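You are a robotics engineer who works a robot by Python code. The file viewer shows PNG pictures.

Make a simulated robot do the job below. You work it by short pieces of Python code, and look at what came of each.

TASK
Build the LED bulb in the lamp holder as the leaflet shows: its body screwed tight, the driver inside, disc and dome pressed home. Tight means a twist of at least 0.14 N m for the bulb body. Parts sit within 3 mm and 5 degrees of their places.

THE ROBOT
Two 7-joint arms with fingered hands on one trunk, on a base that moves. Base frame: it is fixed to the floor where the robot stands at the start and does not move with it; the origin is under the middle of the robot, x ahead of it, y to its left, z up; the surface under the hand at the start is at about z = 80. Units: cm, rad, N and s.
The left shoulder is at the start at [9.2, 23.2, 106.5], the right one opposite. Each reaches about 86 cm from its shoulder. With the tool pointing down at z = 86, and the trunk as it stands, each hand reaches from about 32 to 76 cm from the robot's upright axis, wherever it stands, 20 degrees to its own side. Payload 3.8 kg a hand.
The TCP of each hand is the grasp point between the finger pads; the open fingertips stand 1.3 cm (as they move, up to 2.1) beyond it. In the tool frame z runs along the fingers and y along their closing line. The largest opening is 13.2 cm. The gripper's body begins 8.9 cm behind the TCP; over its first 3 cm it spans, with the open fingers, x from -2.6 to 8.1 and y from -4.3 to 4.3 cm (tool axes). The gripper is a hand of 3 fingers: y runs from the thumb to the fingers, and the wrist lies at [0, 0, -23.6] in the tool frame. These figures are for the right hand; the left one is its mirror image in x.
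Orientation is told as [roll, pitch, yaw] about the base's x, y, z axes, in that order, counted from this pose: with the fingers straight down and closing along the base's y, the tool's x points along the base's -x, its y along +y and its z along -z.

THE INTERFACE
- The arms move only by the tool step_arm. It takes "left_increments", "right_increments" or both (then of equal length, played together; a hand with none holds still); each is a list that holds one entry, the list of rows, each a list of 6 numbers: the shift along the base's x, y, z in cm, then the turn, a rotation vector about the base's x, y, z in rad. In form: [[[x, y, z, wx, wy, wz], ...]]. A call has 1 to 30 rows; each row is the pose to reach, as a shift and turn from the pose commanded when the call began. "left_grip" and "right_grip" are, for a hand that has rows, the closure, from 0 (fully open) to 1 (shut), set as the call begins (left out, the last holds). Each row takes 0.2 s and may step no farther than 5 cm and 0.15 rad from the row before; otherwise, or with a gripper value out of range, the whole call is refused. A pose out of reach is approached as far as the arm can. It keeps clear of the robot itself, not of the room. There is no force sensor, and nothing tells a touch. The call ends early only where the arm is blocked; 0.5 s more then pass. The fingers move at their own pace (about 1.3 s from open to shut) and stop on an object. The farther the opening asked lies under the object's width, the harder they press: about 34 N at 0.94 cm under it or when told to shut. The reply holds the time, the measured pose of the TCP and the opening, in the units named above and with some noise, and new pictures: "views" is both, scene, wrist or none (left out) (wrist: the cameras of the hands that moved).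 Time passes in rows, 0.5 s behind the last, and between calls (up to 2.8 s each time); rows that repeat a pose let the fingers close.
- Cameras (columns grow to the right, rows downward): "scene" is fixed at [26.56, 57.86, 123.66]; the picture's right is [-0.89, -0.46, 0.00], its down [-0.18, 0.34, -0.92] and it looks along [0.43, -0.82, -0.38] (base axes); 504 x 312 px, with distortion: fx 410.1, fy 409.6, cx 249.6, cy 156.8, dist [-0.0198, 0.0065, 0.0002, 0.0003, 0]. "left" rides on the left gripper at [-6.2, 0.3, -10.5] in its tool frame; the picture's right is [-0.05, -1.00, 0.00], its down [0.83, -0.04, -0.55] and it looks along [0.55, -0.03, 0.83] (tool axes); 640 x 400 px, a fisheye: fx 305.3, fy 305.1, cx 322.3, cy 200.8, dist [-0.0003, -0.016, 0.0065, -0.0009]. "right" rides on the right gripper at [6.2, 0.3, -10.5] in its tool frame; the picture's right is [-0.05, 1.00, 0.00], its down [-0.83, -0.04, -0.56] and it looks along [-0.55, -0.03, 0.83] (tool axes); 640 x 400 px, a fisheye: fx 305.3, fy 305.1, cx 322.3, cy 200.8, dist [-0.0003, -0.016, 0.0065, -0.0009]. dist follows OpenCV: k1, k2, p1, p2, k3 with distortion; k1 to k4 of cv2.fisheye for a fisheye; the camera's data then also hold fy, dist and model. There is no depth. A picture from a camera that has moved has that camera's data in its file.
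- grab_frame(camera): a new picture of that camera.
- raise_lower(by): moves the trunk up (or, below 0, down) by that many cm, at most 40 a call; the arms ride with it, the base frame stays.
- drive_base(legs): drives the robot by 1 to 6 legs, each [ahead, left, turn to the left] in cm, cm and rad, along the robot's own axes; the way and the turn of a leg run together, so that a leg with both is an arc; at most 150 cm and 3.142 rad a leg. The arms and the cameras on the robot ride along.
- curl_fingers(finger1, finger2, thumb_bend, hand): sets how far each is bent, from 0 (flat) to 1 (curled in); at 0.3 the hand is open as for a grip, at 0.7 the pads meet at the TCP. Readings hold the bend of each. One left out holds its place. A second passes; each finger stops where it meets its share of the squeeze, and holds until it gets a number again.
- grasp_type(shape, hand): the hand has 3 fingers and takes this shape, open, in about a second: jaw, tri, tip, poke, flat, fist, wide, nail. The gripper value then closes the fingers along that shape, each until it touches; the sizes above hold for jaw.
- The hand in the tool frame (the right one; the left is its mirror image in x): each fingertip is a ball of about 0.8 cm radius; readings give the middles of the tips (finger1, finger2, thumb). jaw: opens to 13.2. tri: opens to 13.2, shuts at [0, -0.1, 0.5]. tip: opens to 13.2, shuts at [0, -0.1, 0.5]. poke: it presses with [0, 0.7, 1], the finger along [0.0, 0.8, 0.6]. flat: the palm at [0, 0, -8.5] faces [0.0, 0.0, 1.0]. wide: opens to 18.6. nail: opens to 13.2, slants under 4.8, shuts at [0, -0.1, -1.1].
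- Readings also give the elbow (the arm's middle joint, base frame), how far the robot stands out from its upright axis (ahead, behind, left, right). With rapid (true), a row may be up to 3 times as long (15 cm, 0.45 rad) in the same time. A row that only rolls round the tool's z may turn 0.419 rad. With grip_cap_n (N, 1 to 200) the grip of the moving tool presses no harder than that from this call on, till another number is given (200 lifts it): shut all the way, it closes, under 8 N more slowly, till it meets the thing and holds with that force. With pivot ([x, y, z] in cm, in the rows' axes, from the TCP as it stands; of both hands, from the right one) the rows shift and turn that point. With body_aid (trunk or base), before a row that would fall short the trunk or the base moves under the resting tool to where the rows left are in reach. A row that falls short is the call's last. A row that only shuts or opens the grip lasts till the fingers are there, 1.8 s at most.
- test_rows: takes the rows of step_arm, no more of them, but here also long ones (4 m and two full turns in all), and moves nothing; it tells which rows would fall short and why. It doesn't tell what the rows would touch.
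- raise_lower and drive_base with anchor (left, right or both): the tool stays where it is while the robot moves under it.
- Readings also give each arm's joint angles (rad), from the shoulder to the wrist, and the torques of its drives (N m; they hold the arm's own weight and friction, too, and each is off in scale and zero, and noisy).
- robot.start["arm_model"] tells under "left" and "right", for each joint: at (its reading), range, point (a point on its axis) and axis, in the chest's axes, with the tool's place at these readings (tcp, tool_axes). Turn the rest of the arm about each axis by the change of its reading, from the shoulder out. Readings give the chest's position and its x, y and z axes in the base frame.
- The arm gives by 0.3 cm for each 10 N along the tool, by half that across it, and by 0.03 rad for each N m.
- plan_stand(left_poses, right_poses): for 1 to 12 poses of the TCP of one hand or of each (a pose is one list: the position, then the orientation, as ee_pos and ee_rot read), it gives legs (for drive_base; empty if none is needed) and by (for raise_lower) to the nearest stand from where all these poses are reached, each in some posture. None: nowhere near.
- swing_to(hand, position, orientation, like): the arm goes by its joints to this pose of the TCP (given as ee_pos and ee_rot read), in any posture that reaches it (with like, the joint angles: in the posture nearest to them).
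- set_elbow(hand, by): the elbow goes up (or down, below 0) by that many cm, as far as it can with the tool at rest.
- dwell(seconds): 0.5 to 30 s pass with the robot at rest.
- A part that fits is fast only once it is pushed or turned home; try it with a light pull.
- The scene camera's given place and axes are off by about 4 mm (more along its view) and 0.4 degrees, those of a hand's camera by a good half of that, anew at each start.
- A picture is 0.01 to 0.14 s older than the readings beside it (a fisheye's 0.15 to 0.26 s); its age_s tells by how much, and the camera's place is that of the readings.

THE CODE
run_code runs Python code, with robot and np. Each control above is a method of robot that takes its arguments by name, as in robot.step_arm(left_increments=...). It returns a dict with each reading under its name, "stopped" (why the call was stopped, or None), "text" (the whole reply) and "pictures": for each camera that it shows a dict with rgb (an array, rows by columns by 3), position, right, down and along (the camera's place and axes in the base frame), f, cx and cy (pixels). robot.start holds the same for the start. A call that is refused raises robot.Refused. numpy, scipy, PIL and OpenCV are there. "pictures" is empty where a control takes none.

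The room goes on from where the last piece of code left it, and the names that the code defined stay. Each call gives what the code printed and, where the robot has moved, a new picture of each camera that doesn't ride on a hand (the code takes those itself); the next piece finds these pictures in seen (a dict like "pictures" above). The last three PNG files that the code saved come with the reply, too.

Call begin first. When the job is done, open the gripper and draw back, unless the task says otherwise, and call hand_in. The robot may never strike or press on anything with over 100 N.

Request:
begin()

```text
The code runs in /workdir/runs/start0.
time_s: 0.0
left_ee_pos: [43.32, 7.6, 113.71]
left_ee_rot: [0.001, 0.0, 0.0]
left_gripper_width: 13.2
left_shape: jaw
left_bend: [0.3, 0.3, 0.3]
left_fingertips: [[-1.19, 7.39, 0.5], [1.21, 7.38, 0.52], [-0.08, -7.54, 0.35]]
left_joint angles: [2.536, 0.942, -1.124, 1.546, -1.023, 2.011, -0.218]
left_joint torques: [12.35, 2.5, 5.57, -2.28, 0.11, 0.02, 0.0]
left_elbow: [35.25, 32.52, 123.4]
right_ee_pos: [33.37, -28.67, 105.83]
right_ee_rot: [0.0, -0.002, 0.0]
right_gripper_width: 13.22
right_shape: jaw
right_bend: [0.3, 0.3, 0.3]
right_fingertips: [[1.21, 7.42, 0.5], [-1.11, 7.36, 0.48], [0.04, -7.5, 0.36]]
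right_joint angles: [0.742, 2.293, 0.319, 2.082, -0.712, 1.644, 2.363]
right_joint torques: [4.44, 7.02, 3.74, -3.78, 0.03, -0.02, -0.08]
right_elbow: [11.2, -48.03, 124.91]
trunk travel left (down, up): [-35.0, 13.2]
robot x, y, heading: [-0.14, -0.36, -0.003]
stands out: [52.0, 28.0, 39.9, 56.2]
chest position: [4.71, -0.03, 104.98]
chest axes: [[0.874, 0.0, -0.4859], [0.0, 1.0, 0.0], [0.4859, 0.0, 0.874]]
at 0 s; pictures: scene
```

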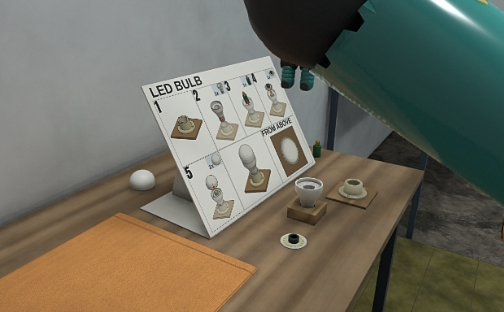

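```python
from PIL import Image
import cv2, json
print({k:(v if k not in('pictures','arm_model','text') else '...') for k,v in robot.start.items()})
print(robot.start['arm_model'])
def save(p,name,s=1):
    im=Image.fromarray(p['rgb'])
    if s!=1: im=im.resize((int(im.width*s),int(im.height*s)),Image.LANCZOS)
    im.save(name)
P={}
for c in ['scene','left','right']:
    r=robot.grab_frame(camera=c)
    P[c]=r['pictures'][c]
    print(c,{k:v for k,v in P[c].items() if k!='rgb'})
    save(P[c],c+'.png',3 if c=='scene' else 2)
```

```text
{'stopped': None, 'text': '...', 'time_s': 0.0, 'left_ee_pos': [43.32, 7.6, 113.71], 'left_ee_rot': [0.001, 0.0, 0.0], 'left_gripper_width': 13.2, 'left_shape': 'jaw', 'left_bend': [0.3, 0.3, 0.3], 'left_fingertips': [[-1.19, 7.39, 0.5], [1.21, 7.38, 0.52], [-0.08, -7.54, 0.35]], 'left_joint angles': [2.536, 0.942, -1.124, 1.546, -1.023, 2.011, -0.218], 'left_joint torques': [12.35, 2.5, 5.57, -2.28, 0.11, 0.02, 0.0], 'left_elbow': [35.25, 32.52, 123.4], 'right_ee_pos': [33.37, -28.67, 105.83], 'right_ee_rot': [0.0, -0.002, 0.0], 'right_gripper_width': 13.22, 'right_shape': 'jaw', 'right_bend': [0.3, 0.3, 0.3], 'right_fingertips': [[1.21, 7.42, 0.5], [-1.11, 7.36, 0.48], [0.04, -7.5, 0.36]], 'right_joint angles': [0.742, 2.293, 0.319, 2.082, -0.712, 1.644, 2.363], 'right_joint torques': [4.44, 7.02, 3.74, -3.78, 0.03, -0.02, -0.08], 'right_elbow': [11.2, -48.03, 124.91], 'trunk travel left (down, up)': [-35.0, 13.2], 'robot x, y, heading': [-0.14, -0.36, -0.003], 'stands out': [52.0, 28.0, 39.9, 56.2], 'chest position': [4.71, -0.03, 104.98], 'chest axes': [[0.874, 0.0, -0.4859], [0.0, 1.0, 0.0], [0.4859, 0.0, 0.874]], 'pictures': '...', 'arm_model': '...'}
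{'left': {'at': [2.53527, 0.94335, -1.12329, 1.54619, -1.02241, 2.00992, -0.21747], 'range': [[-1.15192, 2.96706], [-0.40143, 2.56563], [-2.56563, 2.56563], [0.03491, 2.51327], [-2.86234, 2.86234], [-2.00713, 2.00713], [-3.00197, 3.00197]], 'point': [[2.0, 17.39, 0.0], [3.16, 23.19, 3.55], [7.57, 26.86, 11.34], [17.72, 32.76, 30.84], [18.73, 25.53, 37.63], [18.0, 7.65, 47.07], [20.67, 7.65, 42.27]], 'axis': [[0.0, -0.9553, -0.2955], [-0.8218, -0.1684, 0.5444], [-0.4559, -0.3787, -0.8054], [0.8888, -0.2419, -0.3893], [0.0361, 0.8837, -0.4666], [0.8533, 0.2158, 0.4747], [-0.4862, 0.0002, 0.8738]], 'slides': [False, False, False, False, False, False, False], 'tcp': [29.49, 7.64, 26.42], 'tool_axes': [[-0.8738, -0.0001, -0.4862], [0.0, 1.0, -0.0002], [0.4862, -0.0002, -0.8738]]}, 'right': {'at': [0.74264, 2.29284, 0.31905, 2.08148, -0.71297, 1.64427, 2.3623], 'range': [[-1.15192, 2.96706], [-0.40143, 2.56563], [-2.56563, 2.56563], [0.03491, 2.51327], [-2.86234, 2.86234], [-2.00713, 2.00713], [-3.00197, 3.00197]], 'point': [[2.0, -17.39, 0.0], [3.38, -24.13, 0.51], [0.7, -31.7, 5.91], [-4.05, -48.25, 20.8], [1.46, -42.97, 27.22], [13.13, -28.61, 35.41], [15.81, -28.61, 30.6]], 'axis': [[0.0, -0.9553, 0.2955], [-0.7367, -0.1998, -0.646], [-0.277, -0.7823, 0.5579], [-0.8168, 0.4975, 0.2921], [0.5769, 0.7094, 0.4049], [-0.6216, 0.7029, -0.3457], [0.486, 0.0, -0.8739]], 'slides': [False, False, False, False, False, False, False], 'tcp': [24.62, -28.61, 14.76], 'tool_axes': [[-0.8739, 0.0002, -0.486], [0.0002, 1.0, 0.0001], [0.486, 0.0, -0.8739]]}}
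scene {'position': array([ 26.56,  57.86, 123.66]), 'right': array([-0.8872, -0.4613,  0.    ]), 'down': array([-0.177 ,  0.3404, -0.9235]), 'along': array([ 0.426 , -0.8193, -0.3837]), 'f': 410.1, 'cx': 249.6, 'cy': 156.8, 'fy': 409.6, 'dist': array([-0.0198,  0.0065,  0.0002,  0.0003,  0.    ]), 'model': 'radial', 'age_s': 0.08}
left {'position': array([ 49.5 ,   8.  , 124.12]), 'right': array([ 5.190e-02, -9.986e-01,  1.000e-04]), 'down': array([-0.8311, -0.0432,  0.5545]), 'along': array([-0.5537, -0.0289, -0.8322]), 'f': 305.3, 'cx': 322.3, 'cy': 200.8, 'fy': 305.1, 'dist': array([-0.0003, -0.016 ,  0.0065, -0.0009]), 'model': 'fisheye', 'age_s': 0.227}
right {'position': array([ 27.23, -28.34, 116.22]), 'right': array([0.0532, 0.9985, 0.001 ]), 'down': array([ 0.8309, -0.0448,  0.5545]), 'along': array([ 0.5539, -0.0287, -0.8321]), 'f': 305.3, 'cx': 322.3, 'cy': 200.8, 'fy': 305.1, 'dist': array([-0.0003, -0.016 ,  0.0065, -0.0009]), 'model': 'fisheye', 'age_s': 0.194}
at 0 s; pictures: scene.png, left.png, right.png
```

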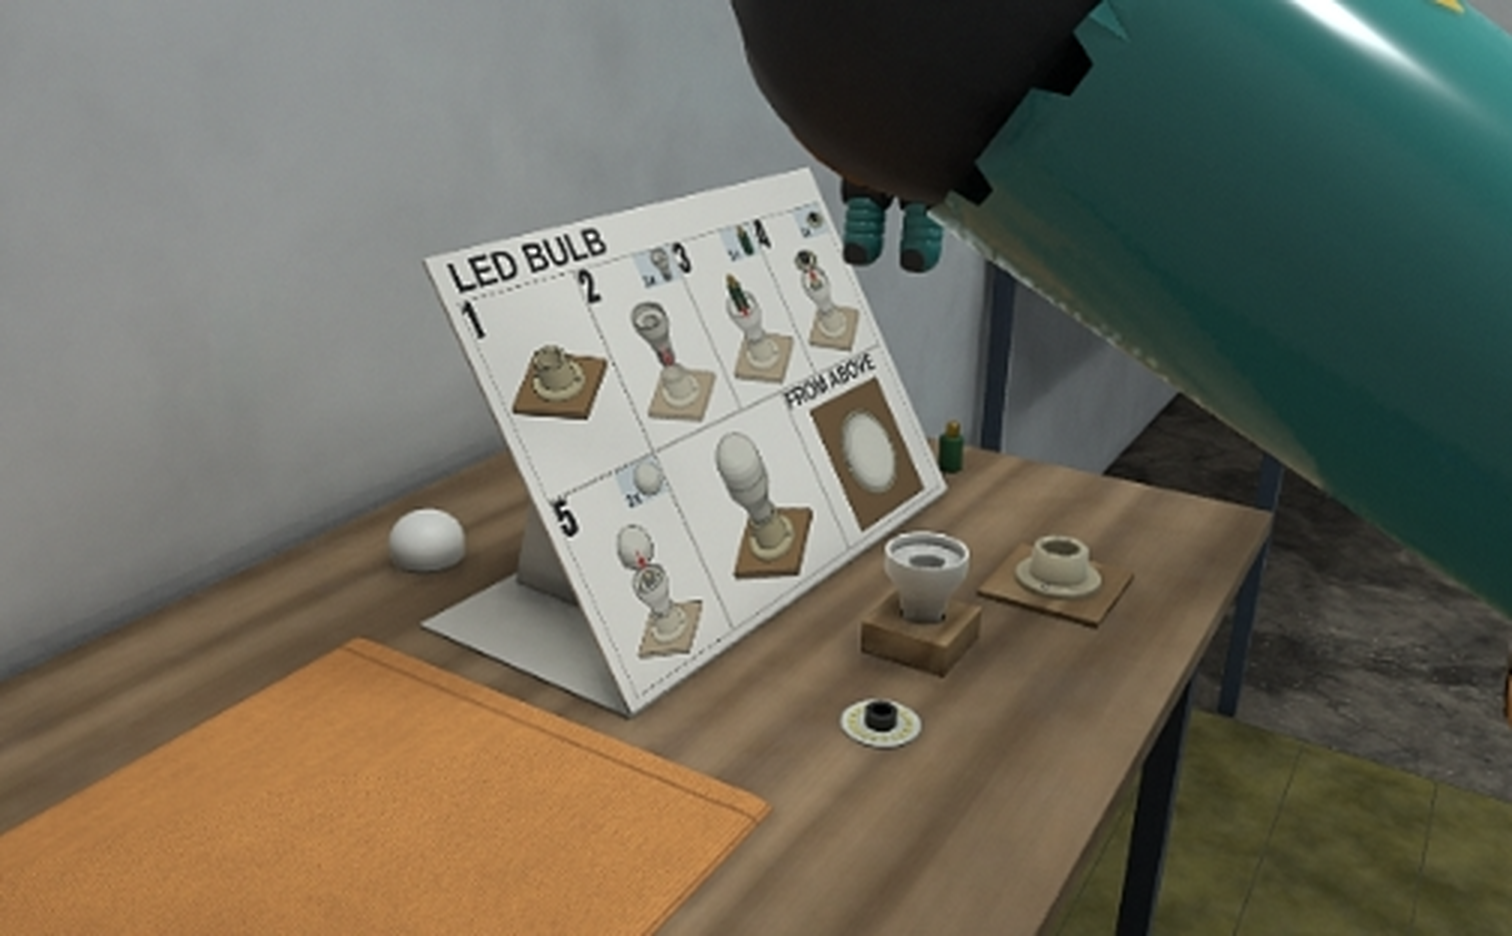

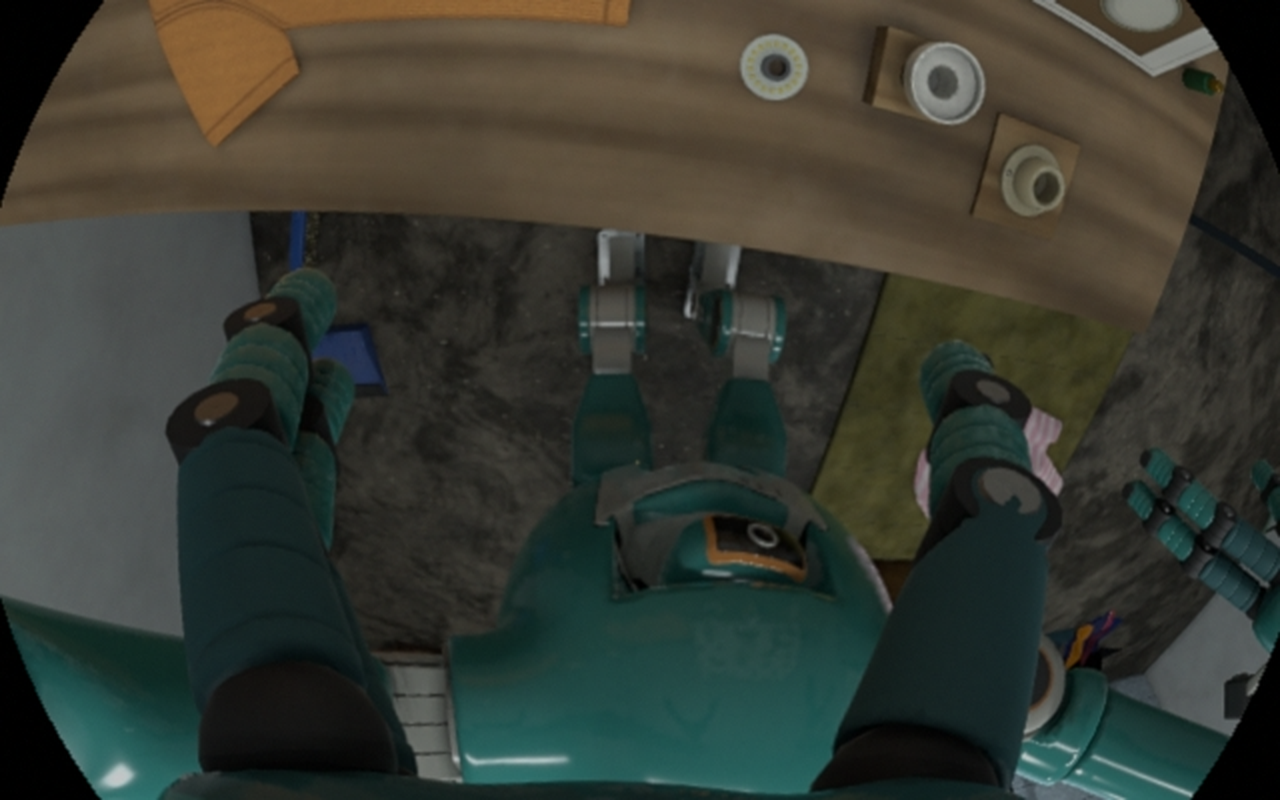

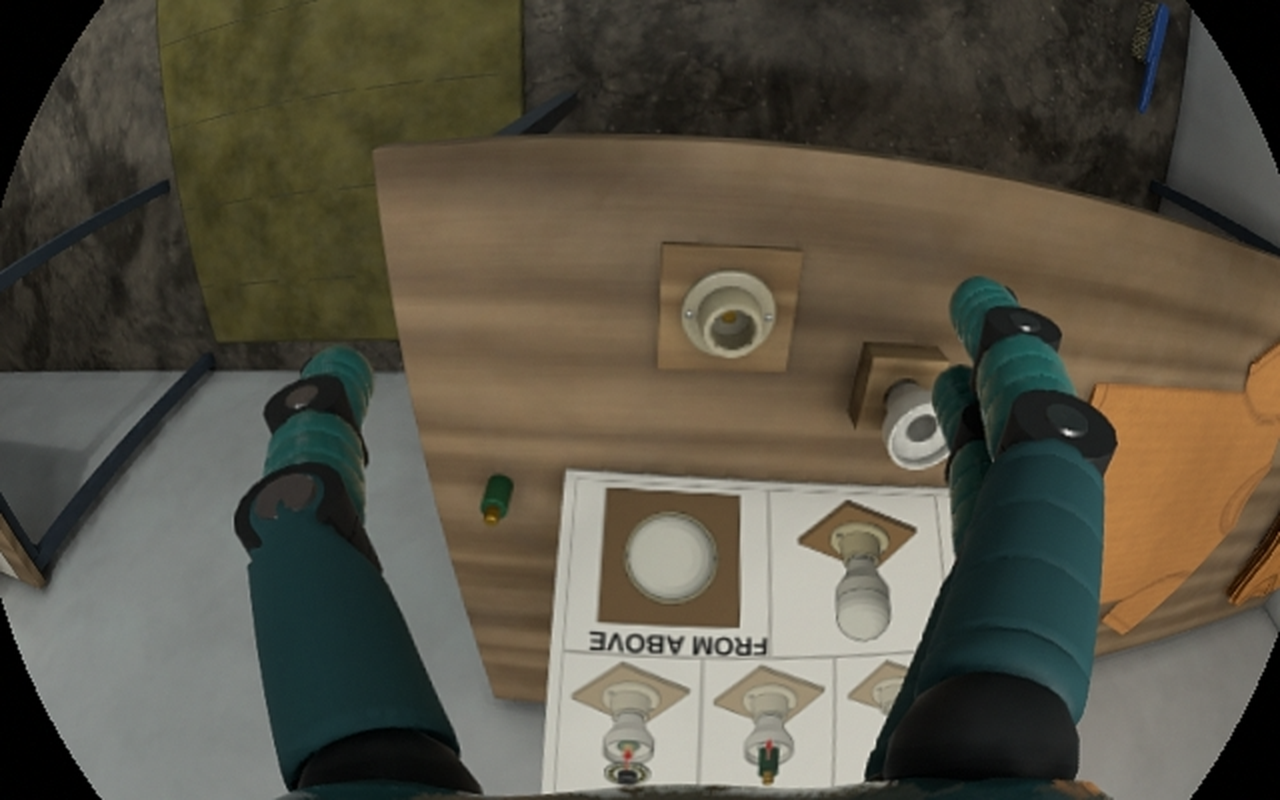

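```python
from scipy.spatial.transform import Rotation as Rot
def K(p): return np.array([[p['f'],0,p['cx']],[0,p['fy'],p['cy']],[0,0,1.]])
def Rc(p): return np.array([p['right'],p['down'],p['along']]).T
def ray(p,u,v):
    pt=np.array([[[u,v]]],float)
    if p['model']=='fisheye':
        x=(u-p['cx'])/p['f']; y=(v-p['cy'])/p['fy']; td=np.hypot(x,y); k=p['dist']; t=td
        for i in range(20):
            t=td/(1+k[0]*t**2+k[1]*t**4+k[2]*t**6+k[3]*t**8)
        d=np.array([np.sin(t)*x/max(td,1e-9),np.sin(t)*y/max(td,1e-9),np.cos(t)])
    else:
        n=cv2.undistortPoints(pt,K(p),np.array(p['dist']))[0,0]; d=np.array([n[0],n[1],1.])
    d=Rc(p)@d
    return d/np.linalg.norm(d)
def onz(p,u,v,z):
    d=ray(p,u,v); o=np.array(p['position']); return o+d*(z-o[2])/d[2]
def proj(p,X):
    X=np.atleast_2d(X).astype(float); c=(X-np.array(p['position']))@Rc(p)
    if p['model']=='fisheye':
        r=np.hypot(c[:,0],c[:,1]); t=np.arctan2(r,c[:,2]); k=p['dist']
        td=t*(1+k[0]*t**2+k[1]*t**4+k[2]*t**6+k[3]*t**8)
        return np.stack([p['cx']+p['f']*td*c[:,0]/np.maximum(r,1e-9),p['cy']+p['fy']*td*c[:,1]/np.maximum(r,1e-9)],1)
    return cv2.projectPoints(c,np.zeros(3),np.zeros(3),K(p),np.array(p['dist']))[0][:,0]
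def tri(obs):
    A=np.zeros((3,3));b=np.zeros(3)
    for p,u,v in obs:
        d=ray(p,u,v);M=np.eye(3)-np.outer(d,d);A+=M;b+=M@np.array(p['position'])
    X=np.linalg.solve(A,b)
    res=[np.linalg.norm(np.cross(X-np.array(p['position']),ray(p,u,v))) for p,u,v in obs]
    return X.round(2),np.round(res,2)
np.set_printoptions(suppress=True,precision=3)
S,L,R=P['scene'],P['left'],P['right']
print('holder top',tri([(S,1060/3,546/3),(L,1046/2,186/2),(R,731/2,328/2)]))
print('body top',tri([(S,927/3,550/3),(L,945/2,82/2),(R,921/2,432/2)]))
print('disc top',tri([(S,881/3,708/3),(L,775/2,66/2)]))
print('driver top',tri([(S,953/3,425/3),(L,1220/2,87/2),(R,492/2,518/2)]))
print('table corner',tri([(S,1272/3,512/3),(L,1146/2,332/2),(R,374/2,151/2)]))
print('dome',onz(S,427/3,553/3,80))
for n,uv in dict(bl=(630,715),br=(946,490),back=(421,626)).items(): print(n,onz(S,uv[0]/3,uv[1]/3,80))
print('plate',[onz(R,u/2,v/2,80.6) for u,v in [(662,243),(802,250),(786,372),(658,368)]])
```

```text
holder top (array([ 43.81, -23.8 ,  83.81]), array([0.53, 0.65, 0.23]))
body top (array([ 49.75, -11.49,  87.39]), array([0.61, 0.77, 0.42]))
disc top (array([48.49, -0.75, 82.5 ]), array([0.29, 0.29]))
driver top (array([ 57.85, -41.06,  85.11]), array([0.49, 0.52, 0.24]))
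table corner (array([ 31.43, -45.04,  80.81]), array([0.69, 0.51, 0.21]))
dome [89.869 -8.29  80.   ]
bl [63.207  3.495 80.   ]
br [ 57.343 -39.429  80.   ]
back [82.385  0.936 80.   ]
plate [array([ 39.39 , -27.891,  80.6  ]), array([ 40.095, -19.141,  80.6  ]), array([ 49.009, -19.669,  80.6  ]), array([ 48.258, -28.517,  80.6  ])]
at 0 s; pictures: none, as the robot has not moved
```

```python
R0=np.diag([-1.,1,-1])
def rpy2R(rpy): return Rot.from_euler('xyz',rpy).as_matrix()@R0
def R2rpy(Rm): return Rot.from_matrix(Rm@R0.T).as_euler('xyz')
last=dict(robot.start)
CMD={h:[np.array(last[h+'_ee_pos'],float),rpy2R(last[h+'_ee_rot'])] for h in('left','right')}
def upd(r):
    global last
    last=r
    return r
def sync(h):
    CMD[h]=[np.array(last[h+'_ee_pos'],float),rpy2R(last[h+'_ee_rot'])]
def show(h,r=None):
    r=r or last
    print(h,'t',r['time_s'],'pos',r[h+'_ee_pos'],'rot',r[h+'_ee_rot'],'w',r[h+'_gripper_width'],'stopped',r['stopped'],'| cmd',CMD[h][0].round(2),R2rpy(CMD[h][1]).round(3))
def rows_to(h,pos=None,rpy=None,Rm=None,step=3.0,astep=0.12,n=None):
    p0,Rr=CMD[h]
    p1=p0 if pos is None else np.array(pos,float)
    R1=Rm if Rm is not None else (Rr if rpy is None else rpy2R(rpy))
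    rv=Rot.from_matrix(R1@Rr.T).as_rotvec(); dp=p1-p0
    if n is None: n=int(max(1,np.ceil(np.linalg.norm(dp)/step),np.ceil(np.linalg.norm(rv)/astep)))
    return [list(np.r_[dp*(i+1)/n,rv*(i+1)/n]) for i in range(n)]
def play(h,rows,grip=None,views=None,hold=0,quiet=False,**kw):
    rows=[list(map(float,r)) for r in rows]; rows=rows+[rows[-1]]*hold
    a={h+'_increments':[rows]}
    if grip is not None: a[h+'_grip']=grip
    if views: a['views']=views
    r=upd(robot.step_arm(**a,**kw))
    p0,Rr=CMD[h]; e=np.array(rows[-1])
    CMD[h]=[p0+e[:3],Rot.from_rotvec(e[3:]).as_matrix()@Rr]
    if not quiet: show(h)
    err=np.linalg.norm(np.array(r[h+'_ee_pos'])-CMD[h][0])
    if r['stopped'] or err>1.0:
        print('!!! err',err,r['text'][:1500])
    return r
def move(h,pos=None,rpy=None,Rm=None,step=3.0,astep=0.12,n=None,**kw):
    p0,Rr=CMD[h]
    p1=p0 if pos is None else np.array(pos,float)
    R1=Rm if Rm is not None else (Rr if rpy is None else rpy2R(rpy))
    rows=rows_to(h,p1,Rm=R1,step=step,astep=astep,n=n)
    if len(rows)>28:
        r=play(h,rows[:28],**kw)
        if r['stopped']: return r
        return move(h,p1,Rm=R1,step=step,astep=astep,**kw)
    return play(h,rows,**kw)
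def test(h,pos=None,rpy=None,Rm=None,n=10):
    rows=[list(map(float,r)) for r in rows_to(h,pos,rpy,Rm,n=n)]
    r=robot.test_rows(**{h+'_increments':[rows]})
    print(r['text'])
    return r
def grab(c,name=None,s=2):
    p=robot.grab_frame(camera=c)['pictures'][c]
    if name: save(p,name,s)
    return p
test('right',[43,-22,108],[0,-0.45,0])
```

```text
every row is in reach
right fingertips at the last pose, as now bent (base frame): [[42.1, -14.5, 107.0], [44.3, -14.5, 108.1], [43.2, -29.4, 107.7]]
at 0 s; pictures: scene
```

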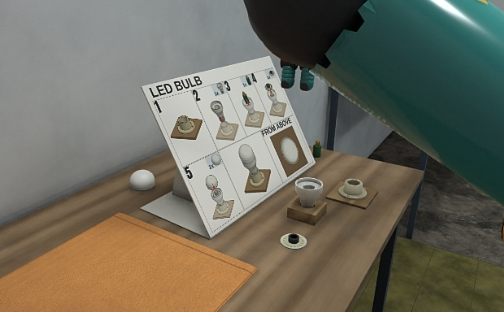

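```python
move('right',[47,-20,107],[0,-0.45,0])
p=grab('right'); P['r1']=p
Image.fromarray(p['rgb']).rotate(180).resize((1600,1000),Image.LANCZOS).save('a.png')
```

```text
right t 1.7 pos [46.91, -20.18, 106.84] rot [0.004, -0.443, -0.005] w 13.22 stopped None | cmd [ 47. -20. 107.] [ 0.   -0.45  0.  ]
at 2 s; pictures: scene, a.png
```

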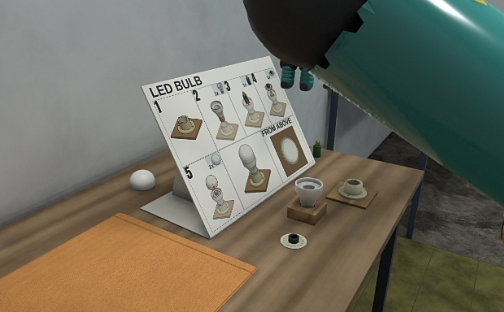

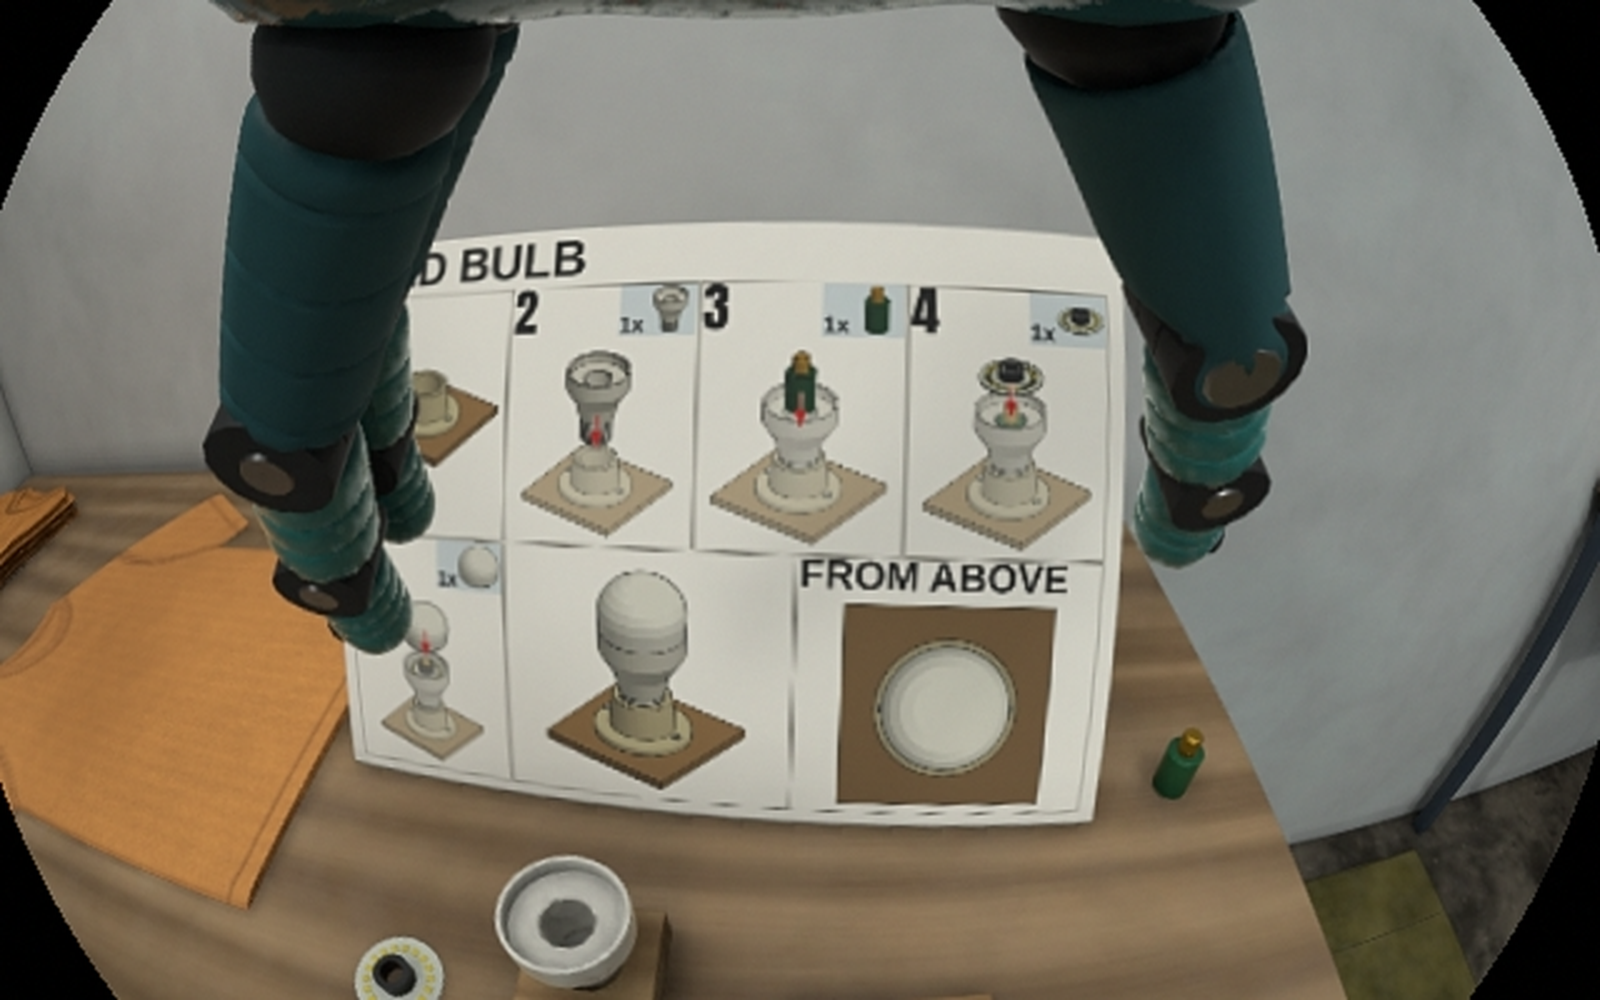

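```python
def rect(p,look,fov=60,size=1000,up=(0,0,1)):
    o=np.array(p['position']); z=np.array(look,float)-o; z/=np.linalg.norm(z)
    x=np.cross(z,np.array(up,float)); x/=np.linalg.norm(x); y=np.cross(z,x)
    f=size/2/np.tan(np.radians(fov/2))
    uu,vv=np.meshgrid(np.arange(size)-size/2,np.arange(size)-size/2)
    D=(uu[...,None]*x+vv[...,None]*y+f*z).reshape(-1,3)
    uv=proj(p,o+D/f*20).reshape(size,size,2).astype(np.float32)
    im=cv2.remap(p['rgb'],uv[...,0],uv[...,1],cv2.INTER_CUBIC)
    return dict(rgb=im,position=o,right=x,down=y,along=z,f=f,fy=f,cx=size/2,cy=size/2,dist=np.zeros(5),model='radial')
move('right',[57,-25,104],[0,-0.45,0])
p=grab('right'); P['r2']=p
save(rect(p,[67,-26,97],75,1200),'a.png')
```

```text
right t 3.0 pos [57.3, -25.12, 103.94] rot [0.003, -0.444, -0.004] w 13.22 stopped None | cmd [ 57. -25. 104.] [ 0.   -0.45  0.  ]
at 3 s; pictures: scene, a.png
```

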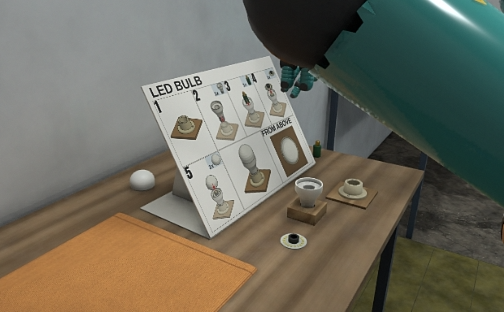

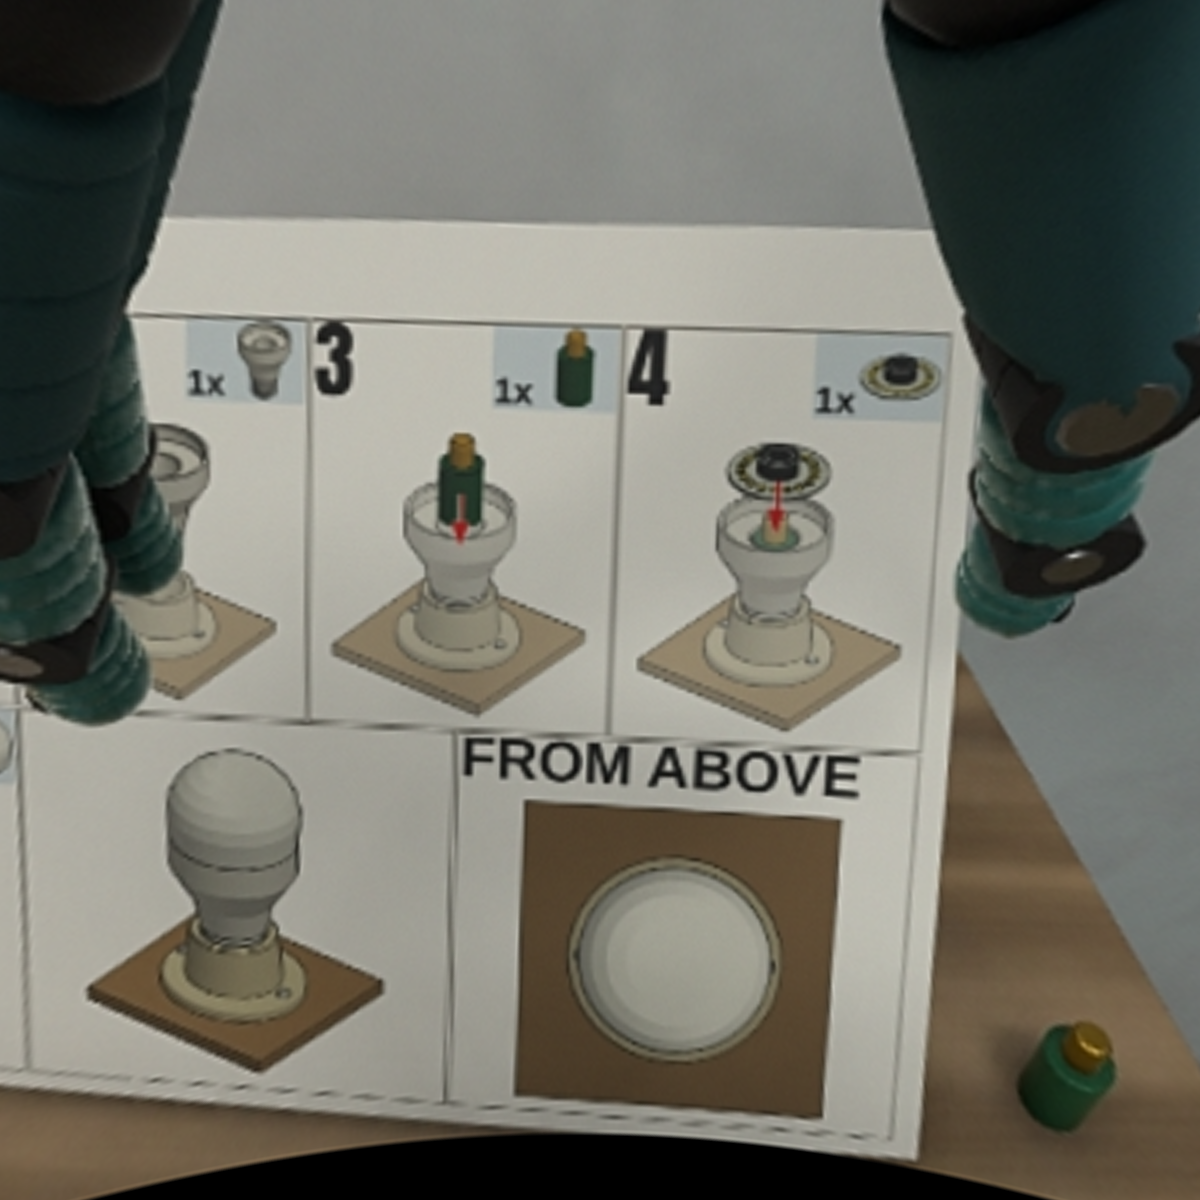

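```python
V=[]
def view(h,name=None,s=2,wait=0.5):
    if wait: upd(robot.dwell(seconds=wait))
    r=robot.grab_frame(camera=h); p=r['pictures'][h]
    rr=r if h+'_ee_pos' in r else last
    p['ee']=np.array(rr[h+'_ee_pos']); p['eeR']=rpy2R(rr[h+'_ee_rot']); p['hand']=h; p['cmd']=(CMD[h][0].copy(),CMD[h][1].copy())
    V.append(p)
    if name: save(p,name,s)
    print('view',len(V)-1,p['ee'],rr[h+'_ee_rot'],'cam',p['position'])
    return p
move('right',[44,-20,100],[0,0,0])
view('right','a.png'); print(last['right_joint angles'])
move('right',[44,-23.5,94],[0,0,0])
view('right','b.png'); print(last['right_joint angles'])
print(robot.grab_frame(camera='right').keys())
```

```text
right t 4.3 pos [44.12, -19.8, 100.07] rot [0.002, 0.0, 0.005] w 13.22 stopped None | cmd [ 44. -20. 100.] [0. 0. 0.]
view 0 [ 44.16 -19.81 100.07] [0.003, 0.001, 0.003] cam [ 37.97 -19.68 110.56]
[-0.127, 2.517, 0.949, 1.815, -0.845, 1.436, 2.438]
right t 5.9 pos [43.93, -23.39, 93.99] rot [0.003, 0.001, 0.003] w 13.22 stopped None | cmd [ 44.  -23.5  94. ] [0. 0. 0.]
view 1 [ 43.94 -23.36  94.  ] [0.003, 0.001, 0.003] cam [ 37.74 -23.   104.53]
[-0.18, 2.429, 0.852, 1.934, -0.958, 1.307, 2.423]
dict_keys(['stopped', 'text', 'taken', 'pictures'])
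at 6 s; pictures: scene, a.png, b.png
```

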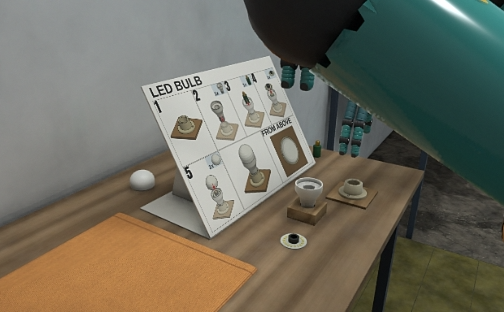

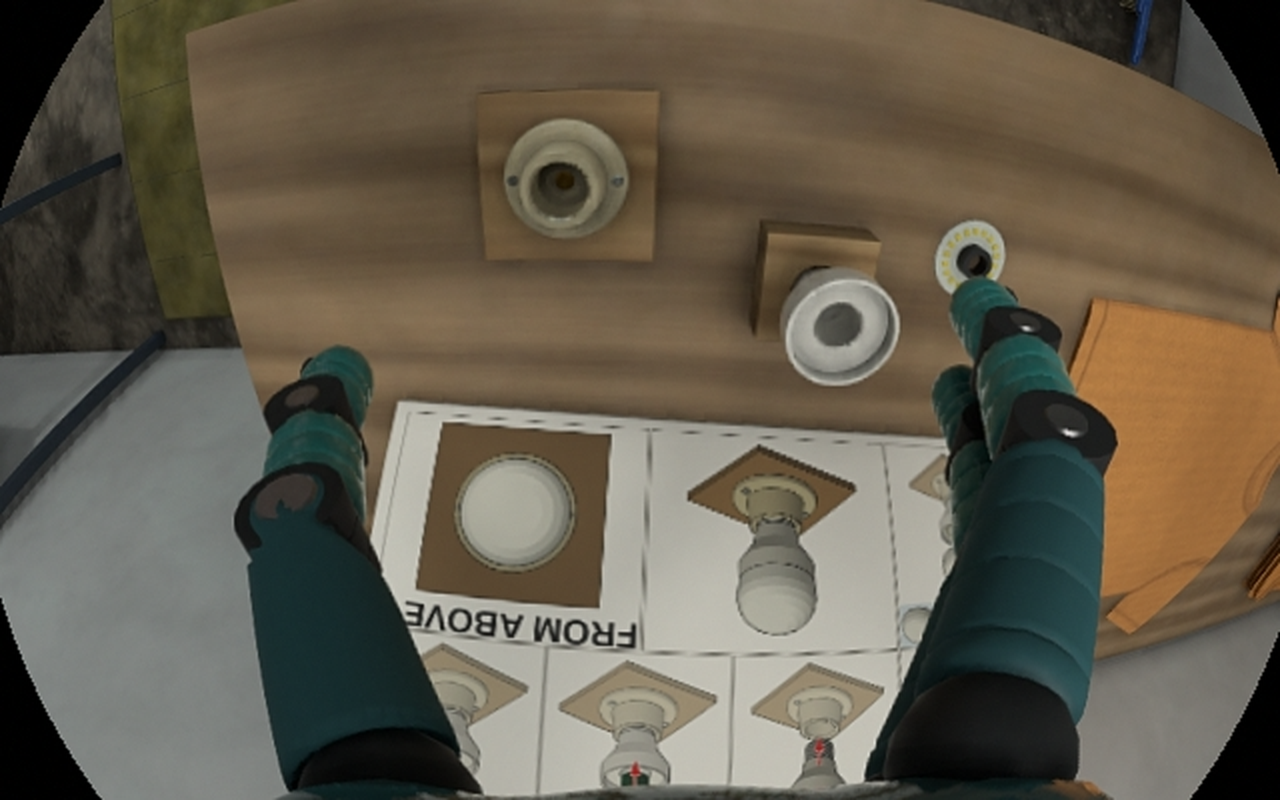

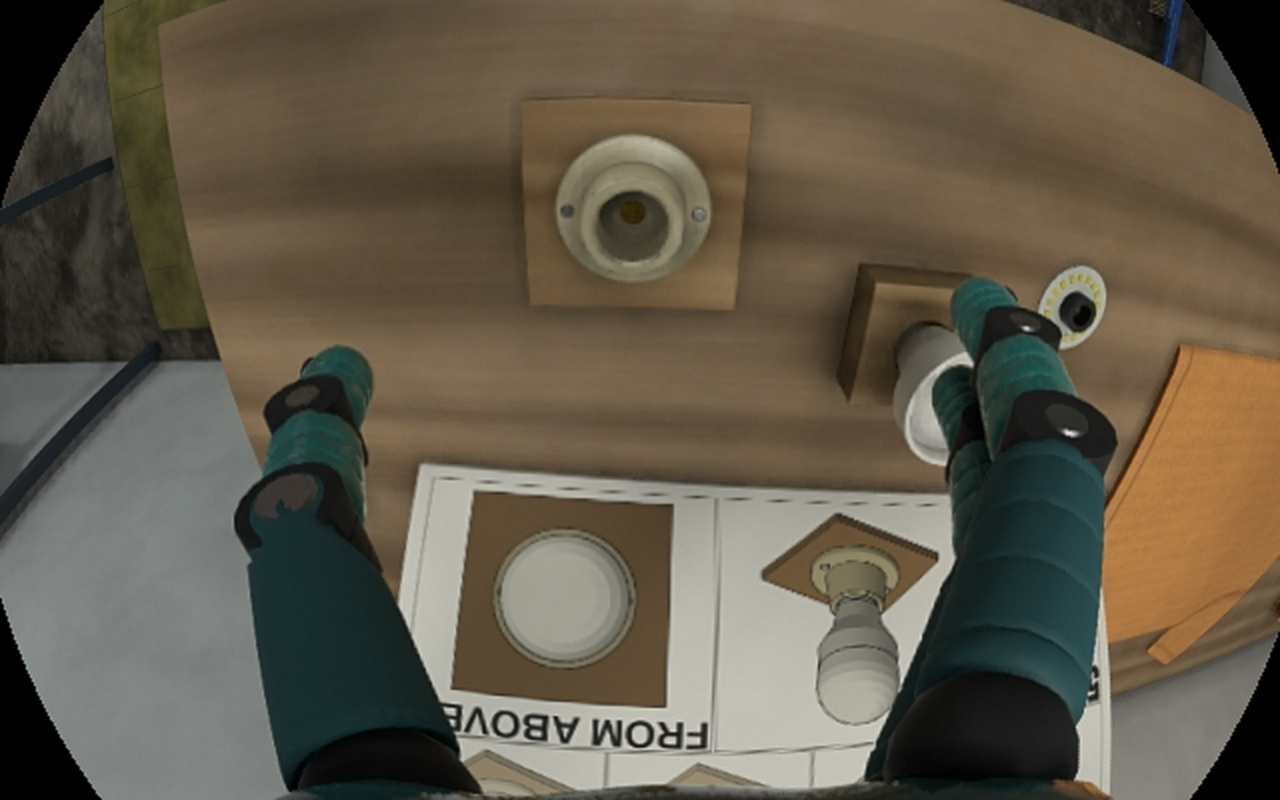

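```python
move('right',[44,-23.5,96],[0,0,0])
for yaw in [0.8,1.57,2.35,3.1]:
    move('right',[44,-23.5,96],[0,0,yaw],astep=0.14)
    view('right'); print(last['right_joint angles'],last['right_elbow'])
def sheet(ps,name,cols=2,s=1.25):
    ims=[np.array(Image.fromarray(p['rgb']).resize((int(p['rgb'].shape[1]*s),int(p['rgb'].shape[0]*s)),Image.LANCZOS)) for p in ps]
    while len(ims)%cols: ims.append(ims[0]*0)
    Image.fromarray(np.vstack([np.hstack(ims[i:i+cols]) for i in range(0,len(ims),cols)])).save(name)
sheet(V[-4:],'a.png')
```

```text
right t 6.9 pos [43.84, -23.4, 96.02] rot [0.003, 0.0, 0.003] w 13.22 stopped None | cmd [ 44.  -23.5  96. ] [0. 0. 0.]
right t 8.5 pos [44.01, -23.36, 96.0] rot [0.002, -0.001, 0.803] w 13.22 stopped None | cmd [ 44.  -23.5  96. ] [0.  0.  0.8]
view 2 [ 44.01 -23.36  96.01] [0.002, -0.002, 0.801] cam [ 39.52 -27.75 106.47]
[-0.232, 2.398, 0.979, 1.894, -0.974, 1.408, 1.641] [23.09, -44.58, 122.98]
right t 10.5 pos [43.87, -23.47, 95.95] rot [0.002, -0.001, 1.57] w 13.22 stopped None | cmd [ 44.  -23.5  96. ] [0.   0.   1.57]
view 3 [ 43.87 -23.46  95.95] [0.001, -0.001, 1.566] cam [ 43.69 -29.86 106.46]
[-0.307, 2.377, 1.07, 1.895, -1.009, 1.44, 0.897] [23.55, -44.95, 121.96]
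right t 12.6 pos [43.98, -23.5, 96.02] rot [0.003, -0.001, 2.352] w 13.22 stopped None | cmd [ 44.  -23.5  96. ] [0.   0.   2.35]
view 4 [ 43.98 -23.51  96.01] [0.003, 0.0, 2.348] cam [ 48.21 -28.09 106.55]
[-0.37, 2.368, 1.152, 1.888, -1.033, 1.473, 0.133] [23.71, -45.23, 121.05]
right t 14.6 pos [44.0, -23.46, 96.12] rot [0.0, 0.003, 3.103] w 13.22 stopped None | cmd [ 44.  -23.5  96. ] [0.  0.  3.1]
view 5 [ 43.99 -23.47  96.11] [-0.003, 0.003, 3.1] cam [ 50.11 -24.13 106.69]
[-0.438, 2.351, 1.232, 1.899, -1.065, 1.492, -0.599] [23.87, -45.99, 120.29]
at 15 s; pictures: scene, a.png
```

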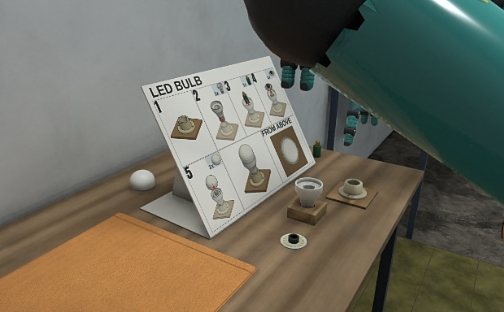

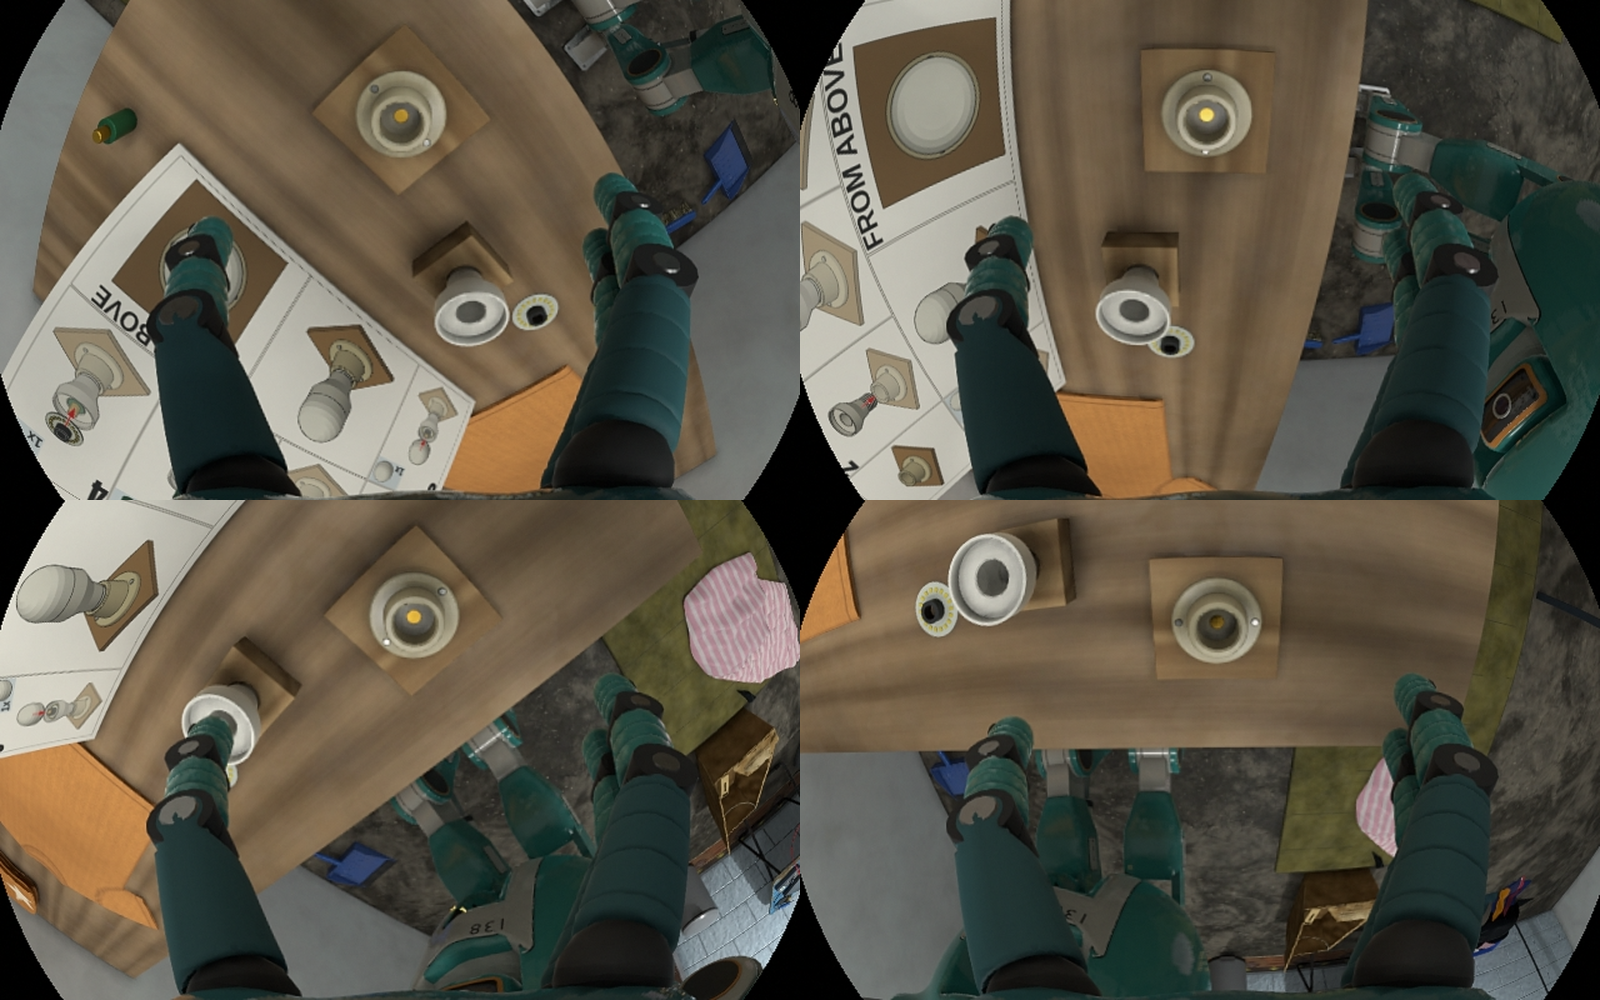

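```python
for yaw in [3.1,1.57,0.3]:
    move('right',[49.5,-11.5,97],[0,0,yaw],astep=0.14)
    view('right'); print(last['right_joint angles'],last['right_elbow'])
sheet(V[-3:],'a.png')
```

```text
right t 16.4 pos [46.88, -16.48, 96.36] rot [-0.001, 0.003, 3.1] w 13.22 stopped None | cmd [ 49.5 -11.5  97. ] [0.  0.  3.1]
!!! err 5.663426524640361 time_s: 16.4
left_ee_pos: [43.33, 7.59, 113.72]
left_ee_rot: [0.001, 0.0, 0.0]
left_gripper_width: 13.2
left_shape: jaw
left_bend: [0.3, 0.3, 0.3]
left_fingertips: [[-1.19, 7.39, 0.5], [1.21, 7.38, 0.52], [-0.08, -7.54, 0.35]]
left_joint angles: [2.536, 0.942, -1.124, 1.545, -1.023, 2.011, -0.218]
left_joint torques: [12.85, 2.23, 5.68, -2.31, 0.17, 0.06, -0.01]
left_elbow: [34.99, 32.91, 123.2]
right_ee_pos: [46.88, -16.48, 96.36]
right_ee_rot: [-0.001, 0.003, 3.1]
right_gripper_width: 13.22
right_shape: jaw
right_bend: [0.3, 0.3, 0.3]
right_fingertips: [[1.21, 7.42, 0.5], [-1.11, 7.36, 0.48], [0.04, -7.5, 0.36]]
right_joint angles: [-0.698, 2.559, 1.567, 1.731, -1.145, 1.587, -0.482]
right_joint torques: [12.4, -2.21, 5.08, -1.63, 0.02, -0.1, -0.01]
right_elbow: [29.62, -41.08, 118.42]
right hand out of reach, approached as far as the arm can: row 3 (row 3: joint 2 at its end (1 is at the shoulder); short by 0.5 cm and 0.0 rad)
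right joints allow a turn about the tool's z of: [3.491, -2.443]
trunk travel left (down, up): [-35.0, 13.2]
robot x, y, heading: [-0.13, -0.36, -0.003]
stands out: [55.7, 28.0, 39.9, 48.1]
chest position: [4.69, 0.04, 104.83]
chest axes: [[0.8738, 0.0, -0.4863], [0.0, 1.0, 0.0001], [0.4863, -0.0001, 0.8738]]
view 6 [ 46.91 -16.49  96.36] [-0.003, 0.003, 3.1] cam [ 53.19 -17.3  106.96]
[-0.696, 2.559, 1.564, 1.731, -1.145, 1.585, -0.483] [29.95, -41.17, 118.45]
right t 19.5 pos [47.09, -16.79, 96.47] rot [-0.002, 0.005, 1.563] w 13.22 stopped None | cmd [ 49.5 -11.5  97. ] [0.   0.   1.57]
!!! err 5.837216802552392 time_s: 19.5
left_ee_pos: [43.3, 7.61, 113.74]
left_ee_rot: [0.001, 0.0, 0.0]
left_gripper_width: 13.2
left_shape: jaw
left_bend: [0.3, 0.3, 0.3]
left_fingertips: [[-1.19, 7.39, 0.5], [1.21, 7.38, 0.52], [-0.08, -7.54, 0.35]]
left_joint angles: [2.539, 0.942, -1.122, 1.543, -1.021, 2.012, -0.218]
left_joint torques: [12.07, 2.08, 5.51, -2.14, 0.08, 0.01, 0.01]
left_elbow: [35.39, 32.64, 123.09]
right_ee_pos: [47.09, -16.79, 96.47]
right_ee_rot: [-0.002, 0.005, 1.563]
right_gripper_width: 13.22
right_shape: jaw
right_bend: [0.3, 0.3, 0.3]
right_fingertips: [[1.21, 7.42, 0.5], [-1.11, 7.36, 0.48], [0.04, -7.5, 0.36]]
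right_joint angles: [-0.67, 2.56, 1.534, 1.724, -1.133, 1.581, 1.044]
right_joint torques: [11.9, -1.03, 5.43, -1.86, 0.05, -0.06, -0.02]
right_elbow: [29.5, -40.74, 118.55]
right joints allow a turn about the tool's z of: [1.92, -4.014]
trunk travel left (down, up): [-35.0, 13.2]
robot x, y, heading: [-0.14, -0.36, -0.003]
stands out: [55.7, 28.0, 39.9, 48.0]
chest position: [4.68, 0.06, 104.85]
chest axes: [[0.8732, 0.0, -0.4873], [0.0, 1.0, 0.0], [0.4873, 0.0, 0.8732]]
view 7 [ 47.1  -16.78  96.47] [0.0, 0.006, 1.568] cam [ 46.71 -22.99 107.09]
[-0.67, 2.562, 1.534, 1.723, -1.131, 1.581, 1.04] [29.5, -40.74, 118.55]
right t 22.5 pos [47.11, -16.86, 96.59] rot [0.0, 0.0, 0.291] w 13.22 stopped None | cmd [ 49.5 -11.5  97. ] [0.  0.  0.3]
!!! err 5.883009433954699 time_s: 22.5
left_ee_pos: [43.32, 7.6, 113.72]
left_ee_rot: [0.001, 0.0, 0.0]
left_gripper_width: 13.2
left_shape: jaw
left_bend: [0.3, 0.3, 0.3]
left_fingertips: [[-1.19, 7.39, 0.5], [1.21, 7.38, 0.52], [-0.08, -7.54, 0.35]]
left_joint angles: [2.538, 0.942, -1.122, 1.545, -1.023, 2.011, -0.218]
left_joint torques: [12.35, 2.47, 5.46, -2.32, 0.11, 0.03, -0.01]
left_elbow: [35.39, 32.64, 123.09]
right_ee_pos: [47.11, -16.86, 96.59]
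right_ee_rot: [0.0, 0.0, 0.291]
right_gripper_width: 13.22
right_shape: jaw
right_bend: [0.3, 0.3, 0.3]
right_fingertips: [[1.21, 7.42, 0.5], [-1.11, 7.36, 0.48], [0.04, -7.5, 0.36]]
right_joint angles: [-0.632, 2.56, 1.48, 1.721, -1.107, 1.557, 2.297]
right_joint torques: [11.74, -1.8, 5.37, -1.77, 0.01, -0.06, -0.1]
right_elbow: [29.33, -40.6, 119.44]
right joints allow a turn about the tool's z of: [0.698, -5.236]
trunk travel left (down, up): [-35.0, 13.2]
robot x, y, heading: [-0.14, -0.36, -0.003]
stands out: [52.2, 28.0, 39.9, 48.1]
chest position: [4.68, 0.06, 104.9]
chest axes: [[0.8736, 0.0, -0.4867], [0.0, 1.0, 0.0], [0.4867, 0.0, 0.8736]]
view 8 [ 47.11 -16.86  96.59] [0.0, 0.0, 0.293] cam [ 41.17 -18.27 107.03]
[-0.632, 2.56, 1.48, 1.721, -1.107, 1.557, 2.295] [29.33, -40.6, 119.44]
at 23 s; pictures: scene, a.png
```

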